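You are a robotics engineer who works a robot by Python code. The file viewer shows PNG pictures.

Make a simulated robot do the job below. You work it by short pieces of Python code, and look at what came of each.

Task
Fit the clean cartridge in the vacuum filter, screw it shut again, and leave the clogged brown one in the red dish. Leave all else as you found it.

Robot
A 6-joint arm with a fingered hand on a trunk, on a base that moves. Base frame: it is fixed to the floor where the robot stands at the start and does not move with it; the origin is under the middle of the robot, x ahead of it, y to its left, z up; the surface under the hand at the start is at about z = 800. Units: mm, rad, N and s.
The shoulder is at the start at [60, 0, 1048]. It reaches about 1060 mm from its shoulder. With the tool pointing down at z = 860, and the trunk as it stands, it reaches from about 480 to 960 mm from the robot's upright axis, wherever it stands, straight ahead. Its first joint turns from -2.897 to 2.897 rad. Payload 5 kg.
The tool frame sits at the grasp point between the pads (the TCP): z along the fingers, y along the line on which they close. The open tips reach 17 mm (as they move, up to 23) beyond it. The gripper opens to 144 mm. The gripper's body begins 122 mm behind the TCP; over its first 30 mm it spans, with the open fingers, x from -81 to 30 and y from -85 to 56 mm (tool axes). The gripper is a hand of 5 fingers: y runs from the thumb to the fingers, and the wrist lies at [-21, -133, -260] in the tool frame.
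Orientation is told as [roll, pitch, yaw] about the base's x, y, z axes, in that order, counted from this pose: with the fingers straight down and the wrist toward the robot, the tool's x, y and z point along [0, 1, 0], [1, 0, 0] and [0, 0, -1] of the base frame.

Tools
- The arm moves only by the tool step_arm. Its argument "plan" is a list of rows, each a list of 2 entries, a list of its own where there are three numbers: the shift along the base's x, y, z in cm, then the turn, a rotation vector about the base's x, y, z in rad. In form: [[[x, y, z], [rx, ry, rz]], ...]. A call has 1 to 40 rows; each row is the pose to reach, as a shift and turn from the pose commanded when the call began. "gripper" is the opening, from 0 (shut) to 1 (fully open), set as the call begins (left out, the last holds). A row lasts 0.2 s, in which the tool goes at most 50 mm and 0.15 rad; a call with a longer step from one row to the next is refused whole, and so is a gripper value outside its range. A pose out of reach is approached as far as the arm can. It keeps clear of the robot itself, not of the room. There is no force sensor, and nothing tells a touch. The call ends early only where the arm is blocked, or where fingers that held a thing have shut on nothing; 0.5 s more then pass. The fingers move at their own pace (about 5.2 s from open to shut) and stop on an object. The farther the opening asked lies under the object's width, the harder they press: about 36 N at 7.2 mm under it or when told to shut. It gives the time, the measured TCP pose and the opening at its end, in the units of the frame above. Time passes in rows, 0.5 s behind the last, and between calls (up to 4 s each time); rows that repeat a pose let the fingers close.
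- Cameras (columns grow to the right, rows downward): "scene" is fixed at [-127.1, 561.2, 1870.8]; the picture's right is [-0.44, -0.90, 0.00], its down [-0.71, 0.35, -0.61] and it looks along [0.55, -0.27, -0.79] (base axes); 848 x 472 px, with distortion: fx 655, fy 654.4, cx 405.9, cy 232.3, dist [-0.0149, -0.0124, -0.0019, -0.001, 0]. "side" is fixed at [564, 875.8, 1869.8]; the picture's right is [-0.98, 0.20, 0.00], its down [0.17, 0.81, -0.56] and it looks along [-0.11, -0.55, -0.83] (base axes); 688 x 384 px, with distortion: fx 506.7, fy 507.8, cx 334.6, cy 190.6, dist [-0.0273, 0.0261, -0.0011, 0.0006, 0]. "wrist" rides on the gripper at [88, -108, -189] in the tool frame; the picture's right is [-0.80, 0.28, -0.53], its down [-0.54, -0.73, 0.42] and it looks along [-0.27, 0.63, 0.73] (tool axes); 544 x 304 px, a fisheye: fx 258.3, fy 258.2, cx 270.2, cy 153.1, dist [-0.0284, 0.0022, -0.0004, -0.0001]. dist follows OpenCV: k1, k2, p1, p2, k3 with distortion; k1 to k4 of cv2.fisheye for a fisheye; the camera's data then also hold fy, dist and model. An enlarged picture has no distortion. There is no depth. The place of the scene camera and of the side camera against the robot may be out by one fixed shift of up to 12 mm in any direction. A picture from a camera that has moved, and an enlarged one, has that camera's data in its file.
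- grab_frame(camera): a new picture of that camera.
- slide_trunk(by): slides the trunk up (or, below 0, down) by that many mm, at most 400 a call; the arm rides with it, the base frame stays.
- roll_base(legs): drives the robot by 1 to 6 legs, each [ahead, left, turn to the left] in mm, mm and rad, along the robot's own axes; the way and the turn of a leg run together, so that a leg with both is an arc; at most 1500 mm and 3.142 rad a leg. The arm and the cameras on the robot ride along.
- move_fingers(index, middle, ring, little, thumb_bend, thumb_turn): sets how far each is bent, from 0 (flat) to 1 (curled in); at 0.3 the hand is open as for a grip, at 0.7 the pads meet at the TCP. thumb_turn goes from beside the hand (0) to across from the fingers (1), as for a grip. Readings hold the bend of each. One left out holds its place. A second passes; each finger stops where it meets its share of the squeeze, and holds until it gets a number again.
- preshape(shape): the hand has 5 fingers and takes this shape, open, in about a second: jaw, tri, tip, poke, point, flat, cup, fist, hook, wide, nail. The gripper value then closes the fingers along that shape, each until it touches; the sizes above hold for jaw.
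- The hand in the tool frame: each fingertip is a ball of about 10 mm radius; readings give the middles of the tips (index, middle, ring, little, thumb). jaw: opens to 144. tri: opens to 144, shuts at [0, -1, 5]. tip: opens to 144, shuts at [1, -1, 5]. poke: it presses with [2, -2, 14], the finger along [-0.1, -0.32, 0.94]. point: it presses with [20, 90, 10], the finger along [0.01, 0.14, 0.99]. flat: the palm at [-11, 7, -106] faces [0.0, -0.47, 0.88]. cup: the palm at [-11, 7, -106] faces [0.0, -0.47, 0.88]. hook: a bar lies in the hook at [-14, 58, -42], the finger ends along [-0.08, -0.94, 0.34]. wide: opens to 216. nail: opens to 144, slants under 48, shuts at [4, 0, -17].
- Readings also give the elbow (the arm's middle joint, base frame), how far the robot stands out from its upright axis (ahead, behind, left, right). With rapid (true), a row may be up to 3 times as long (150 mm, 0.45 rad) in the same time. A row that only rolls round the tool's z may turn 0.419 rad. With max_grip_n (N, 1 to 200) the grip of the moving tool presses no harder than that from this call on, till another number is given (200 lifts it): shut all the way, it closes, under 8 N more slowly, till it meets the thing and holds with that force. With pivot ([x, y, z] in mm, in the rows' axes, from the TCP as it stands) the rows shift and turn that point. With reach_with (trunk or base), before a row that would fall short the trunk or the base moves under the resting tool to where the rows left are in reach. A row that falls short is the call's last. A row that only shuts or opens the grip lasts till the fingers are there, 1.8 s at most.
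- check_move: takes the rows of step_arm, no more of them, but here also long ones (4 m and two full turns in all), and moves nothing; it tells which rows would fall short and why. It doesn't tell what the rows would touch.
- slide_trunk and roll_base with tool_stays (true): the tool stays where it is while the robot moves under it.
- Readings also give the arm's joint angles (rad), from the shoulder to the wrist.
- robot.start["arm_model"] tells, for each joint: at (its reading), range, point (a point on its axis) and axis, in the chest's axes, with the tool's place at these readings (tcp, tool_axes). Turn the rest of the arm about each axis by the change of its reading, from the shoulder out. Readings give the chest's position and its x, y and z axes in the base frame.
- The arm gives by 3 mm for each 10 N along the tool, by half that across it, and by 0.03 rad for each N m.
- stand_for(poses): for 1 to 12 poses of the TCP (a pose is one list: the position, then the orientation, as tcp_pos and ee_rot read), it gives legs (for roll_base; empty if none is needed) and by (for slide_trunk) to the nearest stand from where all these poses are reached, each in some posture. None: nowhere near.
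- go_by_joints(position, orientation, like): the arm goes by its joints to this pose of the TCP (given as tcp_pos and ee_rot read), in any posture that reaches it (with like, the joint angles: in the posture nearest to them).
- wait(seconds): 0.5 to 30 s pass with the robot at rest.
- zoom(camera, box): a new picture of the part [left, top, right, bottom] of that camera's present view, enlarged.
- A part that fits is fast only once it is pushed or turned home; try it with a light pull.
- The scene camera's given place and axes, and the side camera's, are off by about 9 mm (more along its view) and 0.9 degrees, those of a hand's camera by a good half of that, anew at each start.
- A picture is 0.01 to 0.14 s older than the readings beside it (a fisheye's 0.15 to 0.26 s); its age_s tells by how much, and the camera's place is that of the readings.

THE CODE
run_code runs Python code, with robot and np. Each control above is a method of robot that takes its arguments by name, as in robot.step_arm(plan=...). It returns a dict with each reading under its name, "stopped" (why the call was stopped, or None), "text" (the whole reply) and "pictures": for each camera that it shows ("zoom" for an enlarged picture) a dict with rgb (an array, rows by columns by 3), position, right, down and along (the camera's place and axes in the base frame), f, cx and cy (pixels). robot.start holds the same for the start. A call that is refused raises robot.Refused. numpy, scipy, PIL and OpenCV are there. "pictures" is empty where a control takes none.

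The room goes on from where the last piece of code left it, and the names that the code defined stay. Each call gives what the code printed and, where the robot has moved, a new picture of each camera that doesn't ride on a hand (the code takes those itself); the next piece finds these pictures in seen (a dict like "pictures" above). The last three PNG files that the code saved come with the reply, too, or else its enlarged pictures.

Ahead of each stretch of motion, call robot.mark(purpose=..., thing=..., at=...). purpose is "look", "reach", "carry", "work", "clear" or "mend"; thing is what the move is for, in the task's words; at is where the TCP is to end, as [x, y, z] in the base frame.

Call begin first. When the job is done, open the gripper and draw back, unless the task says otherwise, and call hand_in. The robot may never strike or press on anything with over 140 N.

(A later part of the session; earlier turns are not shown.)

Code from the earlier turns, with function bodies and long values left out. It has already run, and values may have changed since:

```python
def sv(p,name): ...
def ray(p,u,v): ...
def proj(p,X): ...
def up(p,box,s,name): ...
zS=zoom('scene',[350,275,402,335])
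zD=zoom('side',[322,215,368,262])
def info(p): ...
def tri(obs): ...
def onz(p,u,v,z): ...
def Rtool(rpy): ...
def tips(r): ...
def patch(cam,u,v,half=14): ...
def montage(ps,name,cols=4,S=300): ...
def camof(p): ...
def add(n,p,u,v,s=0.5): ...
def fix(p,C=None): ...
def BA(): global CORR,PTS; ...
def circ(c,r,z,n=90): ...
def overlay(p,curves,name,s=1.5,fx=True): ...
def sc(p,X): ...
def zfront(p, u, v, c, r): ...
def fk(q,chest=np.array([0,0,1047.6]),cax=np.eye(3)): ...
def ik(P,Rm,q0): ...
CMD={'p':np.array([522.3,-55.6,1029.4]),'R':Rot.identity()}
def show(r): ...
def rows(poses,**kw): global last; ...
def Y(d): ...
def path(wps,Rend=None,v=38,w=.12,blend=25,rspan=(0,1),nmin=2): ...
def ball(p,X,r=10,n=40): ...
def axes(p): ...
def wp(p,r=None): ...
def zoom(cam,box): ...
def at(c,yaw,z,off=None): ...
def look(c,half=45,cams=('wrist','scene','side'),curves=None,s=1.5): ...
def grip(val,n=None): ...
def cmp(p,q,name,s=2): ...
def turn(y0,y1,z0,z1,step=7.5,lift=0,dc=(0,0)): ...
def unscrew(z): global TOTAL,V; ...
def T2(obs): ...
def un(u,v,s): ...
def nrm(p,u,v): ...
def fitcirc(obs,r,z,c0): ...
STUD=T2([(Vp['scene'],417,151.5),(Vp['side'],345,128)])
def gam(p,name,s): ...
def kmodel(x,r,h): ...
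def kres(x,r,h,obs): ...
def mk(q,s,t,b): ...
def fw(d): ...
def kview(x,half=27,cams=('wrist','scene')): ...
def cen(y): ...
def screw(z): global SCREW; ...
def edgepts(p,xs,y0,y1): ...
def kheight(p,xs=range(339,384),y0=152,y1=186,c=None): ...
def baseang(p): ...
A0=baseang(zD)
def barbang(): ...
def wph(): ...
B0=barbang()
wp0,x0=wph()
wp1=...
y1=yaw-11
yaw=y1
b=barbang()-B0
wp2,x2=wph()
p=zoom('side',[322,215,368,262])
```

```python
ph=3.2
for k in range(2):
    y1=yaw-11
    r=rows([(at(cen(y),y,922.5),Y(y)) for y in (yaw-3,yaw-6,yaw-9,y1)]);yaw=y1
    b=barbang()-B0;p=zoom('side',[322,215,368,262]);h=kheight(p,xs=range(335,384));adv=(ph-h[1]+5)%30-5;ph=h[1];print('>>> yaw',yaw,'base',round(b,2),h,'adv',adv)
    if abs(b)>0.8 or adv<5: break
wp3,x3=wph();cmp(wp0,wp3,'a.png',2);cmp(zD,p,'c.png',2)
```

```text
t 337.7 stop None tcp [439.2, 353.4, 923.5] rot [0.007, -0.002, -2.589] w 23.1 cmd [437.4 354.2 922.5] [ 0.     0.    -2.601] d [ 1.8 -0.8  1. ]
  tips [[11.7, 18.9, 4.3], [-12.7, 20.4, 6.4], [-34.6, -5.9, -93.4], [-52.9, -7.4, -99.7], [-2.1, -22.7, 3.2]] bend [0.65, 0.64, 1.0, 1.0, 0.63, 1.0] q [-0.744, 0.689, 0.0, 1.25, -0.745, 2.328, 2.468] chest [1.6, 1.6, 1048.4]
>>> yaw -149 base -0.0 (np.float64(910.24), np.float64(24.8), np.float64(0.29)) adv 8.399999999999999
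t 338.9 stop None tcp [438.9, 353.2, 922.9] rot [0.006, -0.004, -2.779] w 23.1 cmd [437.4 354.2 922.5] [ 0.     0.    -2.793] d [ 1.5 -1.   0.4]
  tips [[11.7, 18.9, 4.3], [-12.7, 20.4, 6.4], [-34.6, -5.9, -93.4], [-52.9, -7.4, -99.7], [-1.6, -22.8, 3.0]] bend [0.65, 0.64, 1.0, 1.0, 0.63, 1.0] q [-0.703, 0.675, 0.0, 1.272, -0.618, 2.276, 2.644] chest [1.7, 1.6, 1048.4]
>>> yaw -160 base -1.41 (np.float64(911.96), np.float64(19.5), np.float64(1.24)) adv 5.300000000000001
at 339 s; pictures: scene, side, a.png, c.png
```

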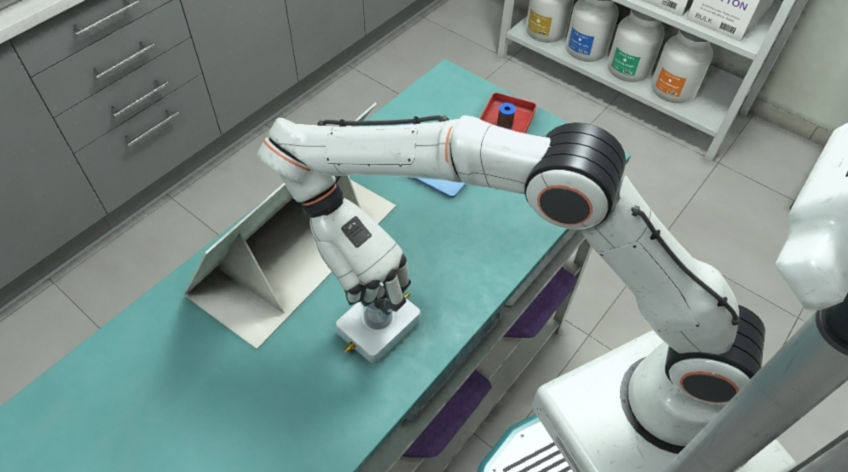

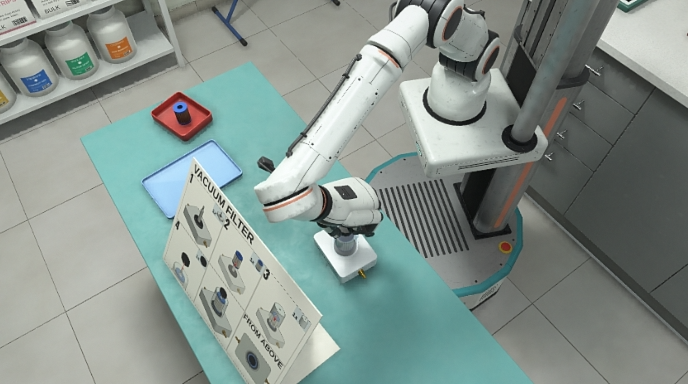

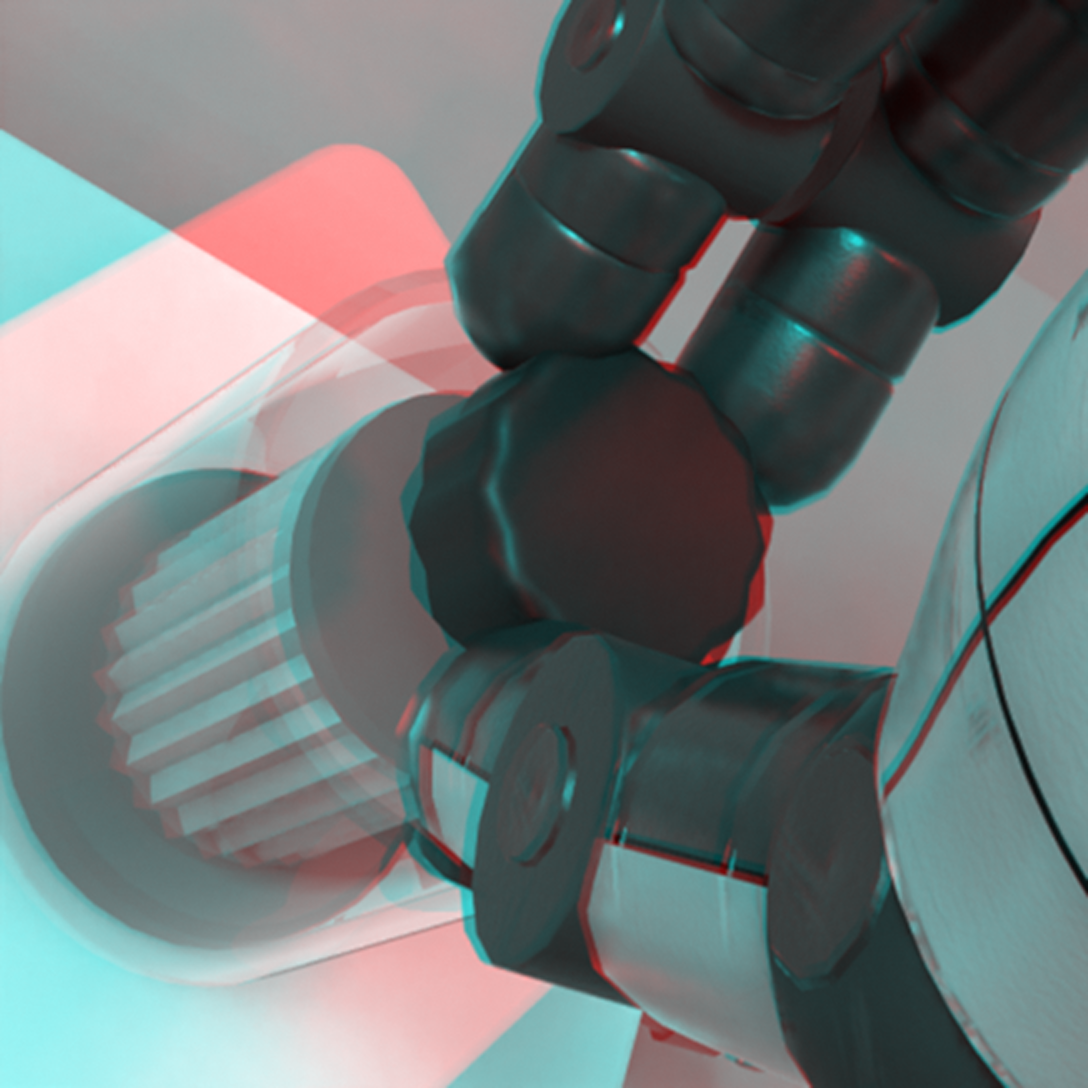

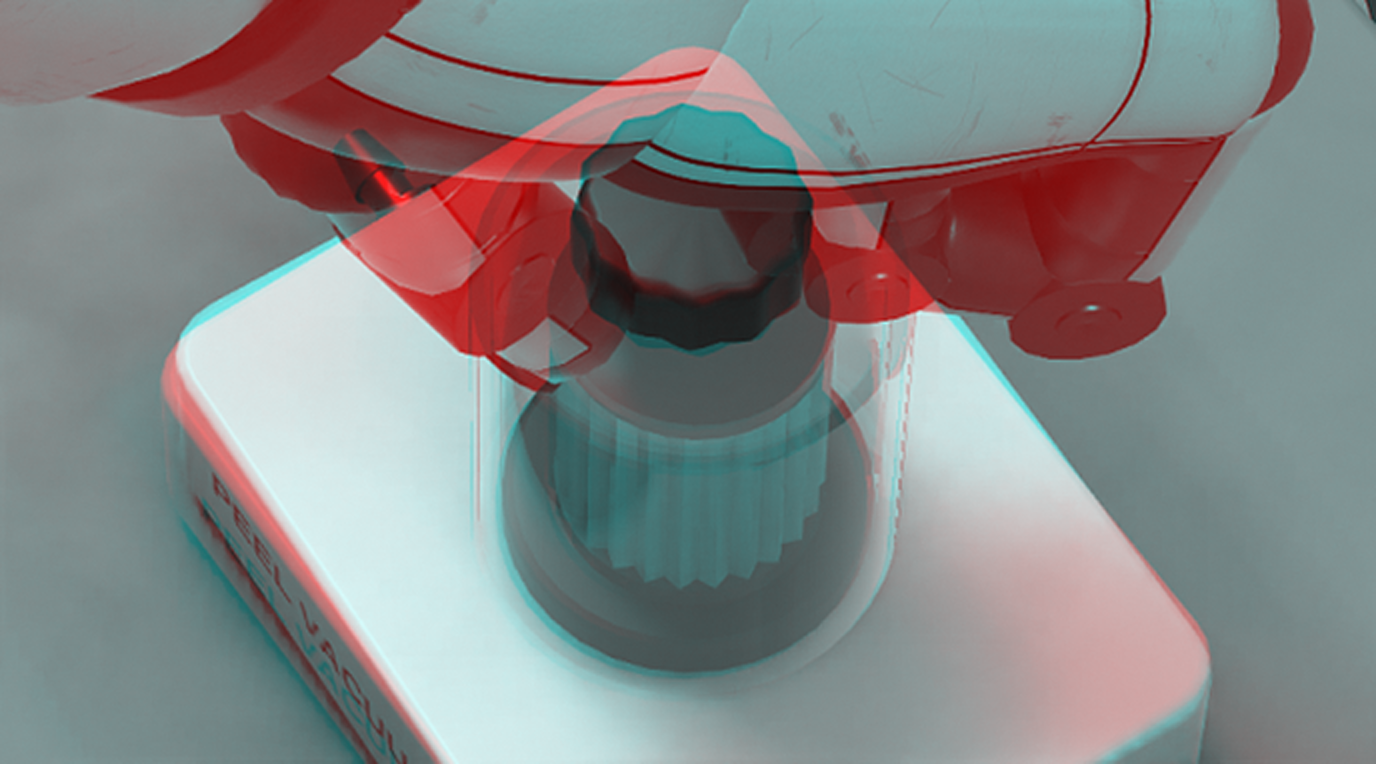

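```python
robot.mark(purpose='clear',thing='vacuum filter',at=[450,260,1030])
r=grip(0.32)
r=rows(path([CMD['p']+[0,0,70],[450,260,1030]],Y(-40),v=25,w=.135,blend=30,rspan=(.12,1)),gripper=1.0)
zS9=zoom('scene',[350,275,402,335]);zD9=zoom('side',[322,215,368,262])
sv(zS9,'a.png');sv(zD9,'b.png')
cmp(robot.start['pictures']['scene'],robot.grab_frame(camera='scene')['pictures']['scene'],'c.png',1.6)
```

```text
t 340.4 stop None tcp [438.1, 353.6, 923.6] rot [0.002, -0.004, -2.789] w 48.5 cmd [437.4 354.2 922.5] [ 0.     0.    -2.793] d [ 0.7 -0.6  1.1]
  tips [[13.4, 32.9, 4.6], [-12.8, 33.8, 5.7], [-35.4, -10.5, -78.9], [-52.1, -12.3, -88.0], [0.1, -35.3, 4.3]] bend [0.57, 0.57, 0.95, 0.97, 0.56, 1.0] q [-0.702, 0.675, 0.0, 1.272, -0.609, 2.272, 2.653] chest [1.4, 1.8, 1048.4]
t 346.9 stop None tcp [449.7, 259.7, 1030.7] rot [0.0, 0.003, -0.699] w 136.8 cmd [ 450.  260. 1030.] [ 0.     0.    -0.698] d [-0.3 -0.3  0.7]
  tips [[11.5, 79.0, 4.9], [-13.0, 82.0, 5.9], [-35.4, -10.5, -78.9], [-50.7, -12.3, -87.6], [-0.2, -83.2, 3.0]] bend [0.31, 0.3, 0.95, 0.96, 0.33, 0.97] q [-0.873, -0.028, 0.0, 1.965, -1.119, 1.522, 1.354] chest [0.8, 1.9, 1047.6]
at 349 s; pictures: scene, side, a.png, b.png, c.png
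```

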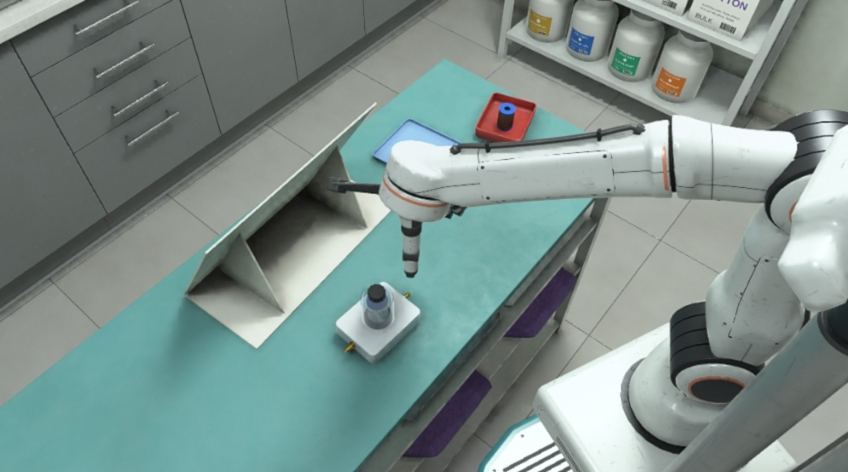

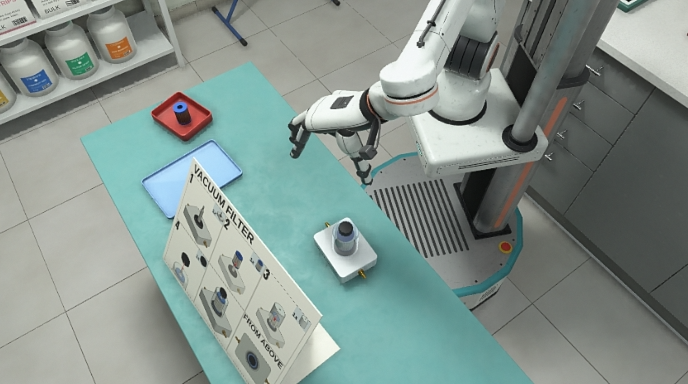

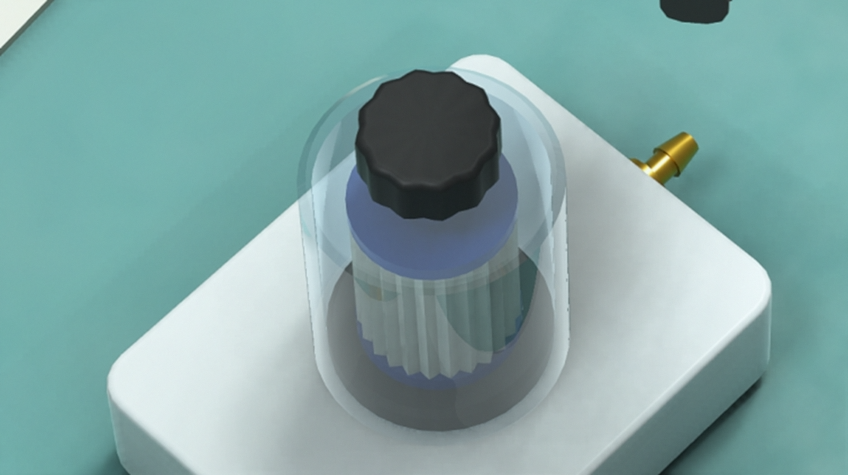

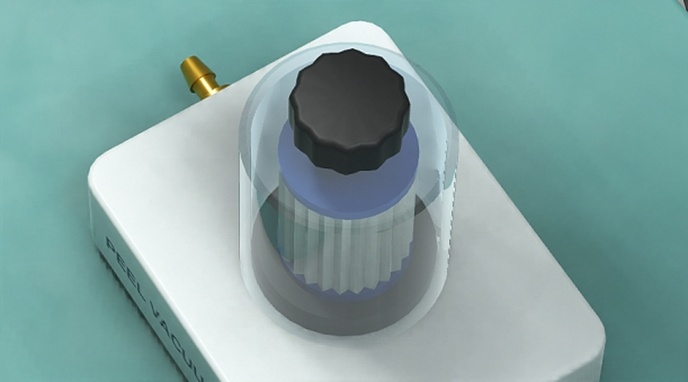

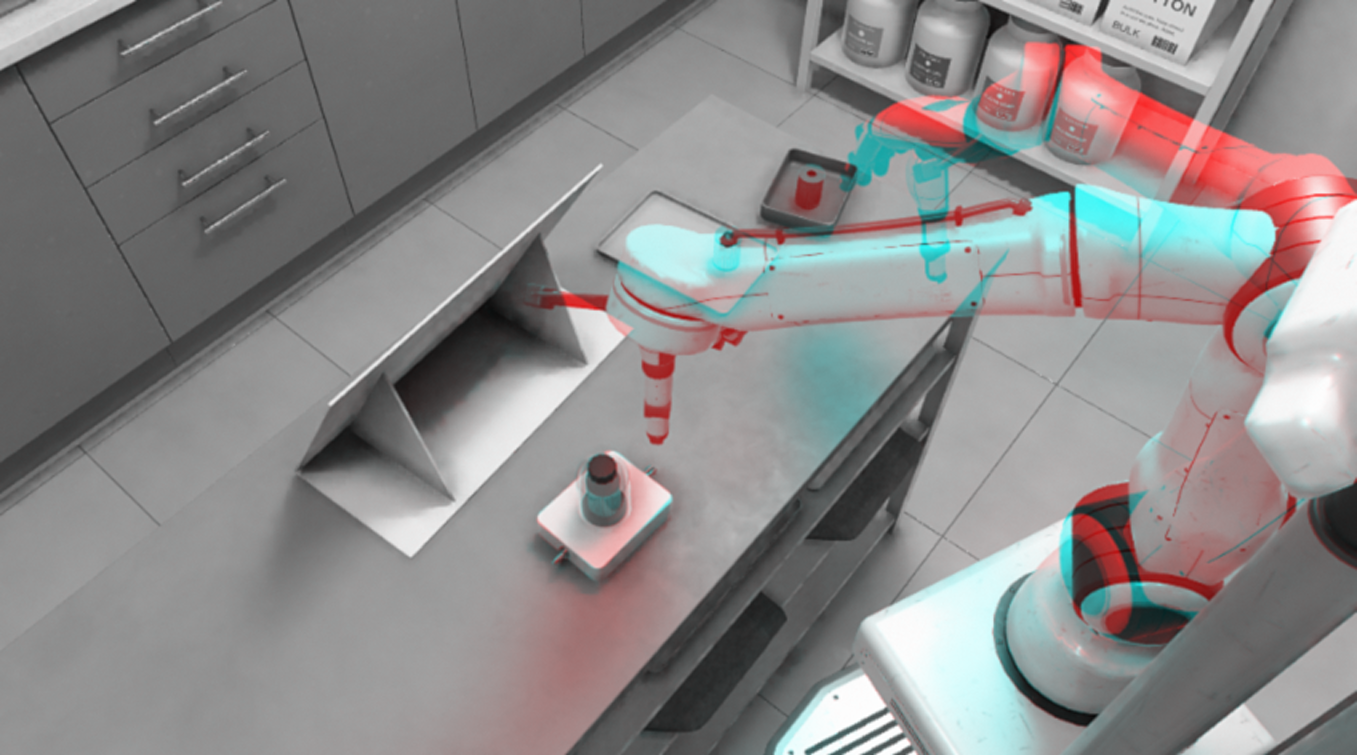

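```python
T2([(zS,422.5,126),(zD,346,101)]);T2([(zS9,428.3,128.3),(zD9,350,98)]);print('base turn',baseang(zD9)-A0)
sv(zoom('side',[145,85,250,220]),'a.png')
```

```text
[437.64 352.94 923.62] [0.02 0.02]
[436.46 352.18 923.67] [0.12 0.12]
base turn -2.509999999999991
at 351 s; pictures: a.png
```

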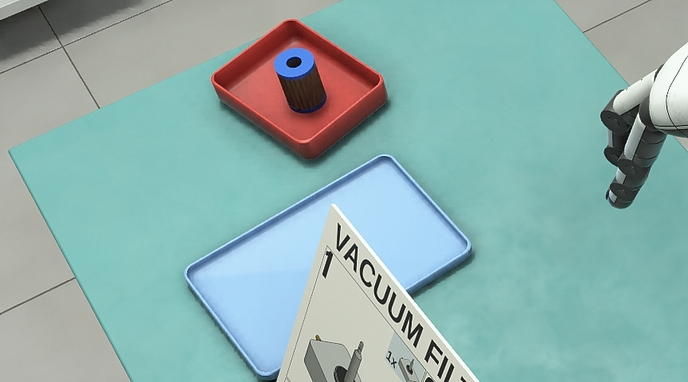

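Request:
hand_in()

```text
Handed in.
```

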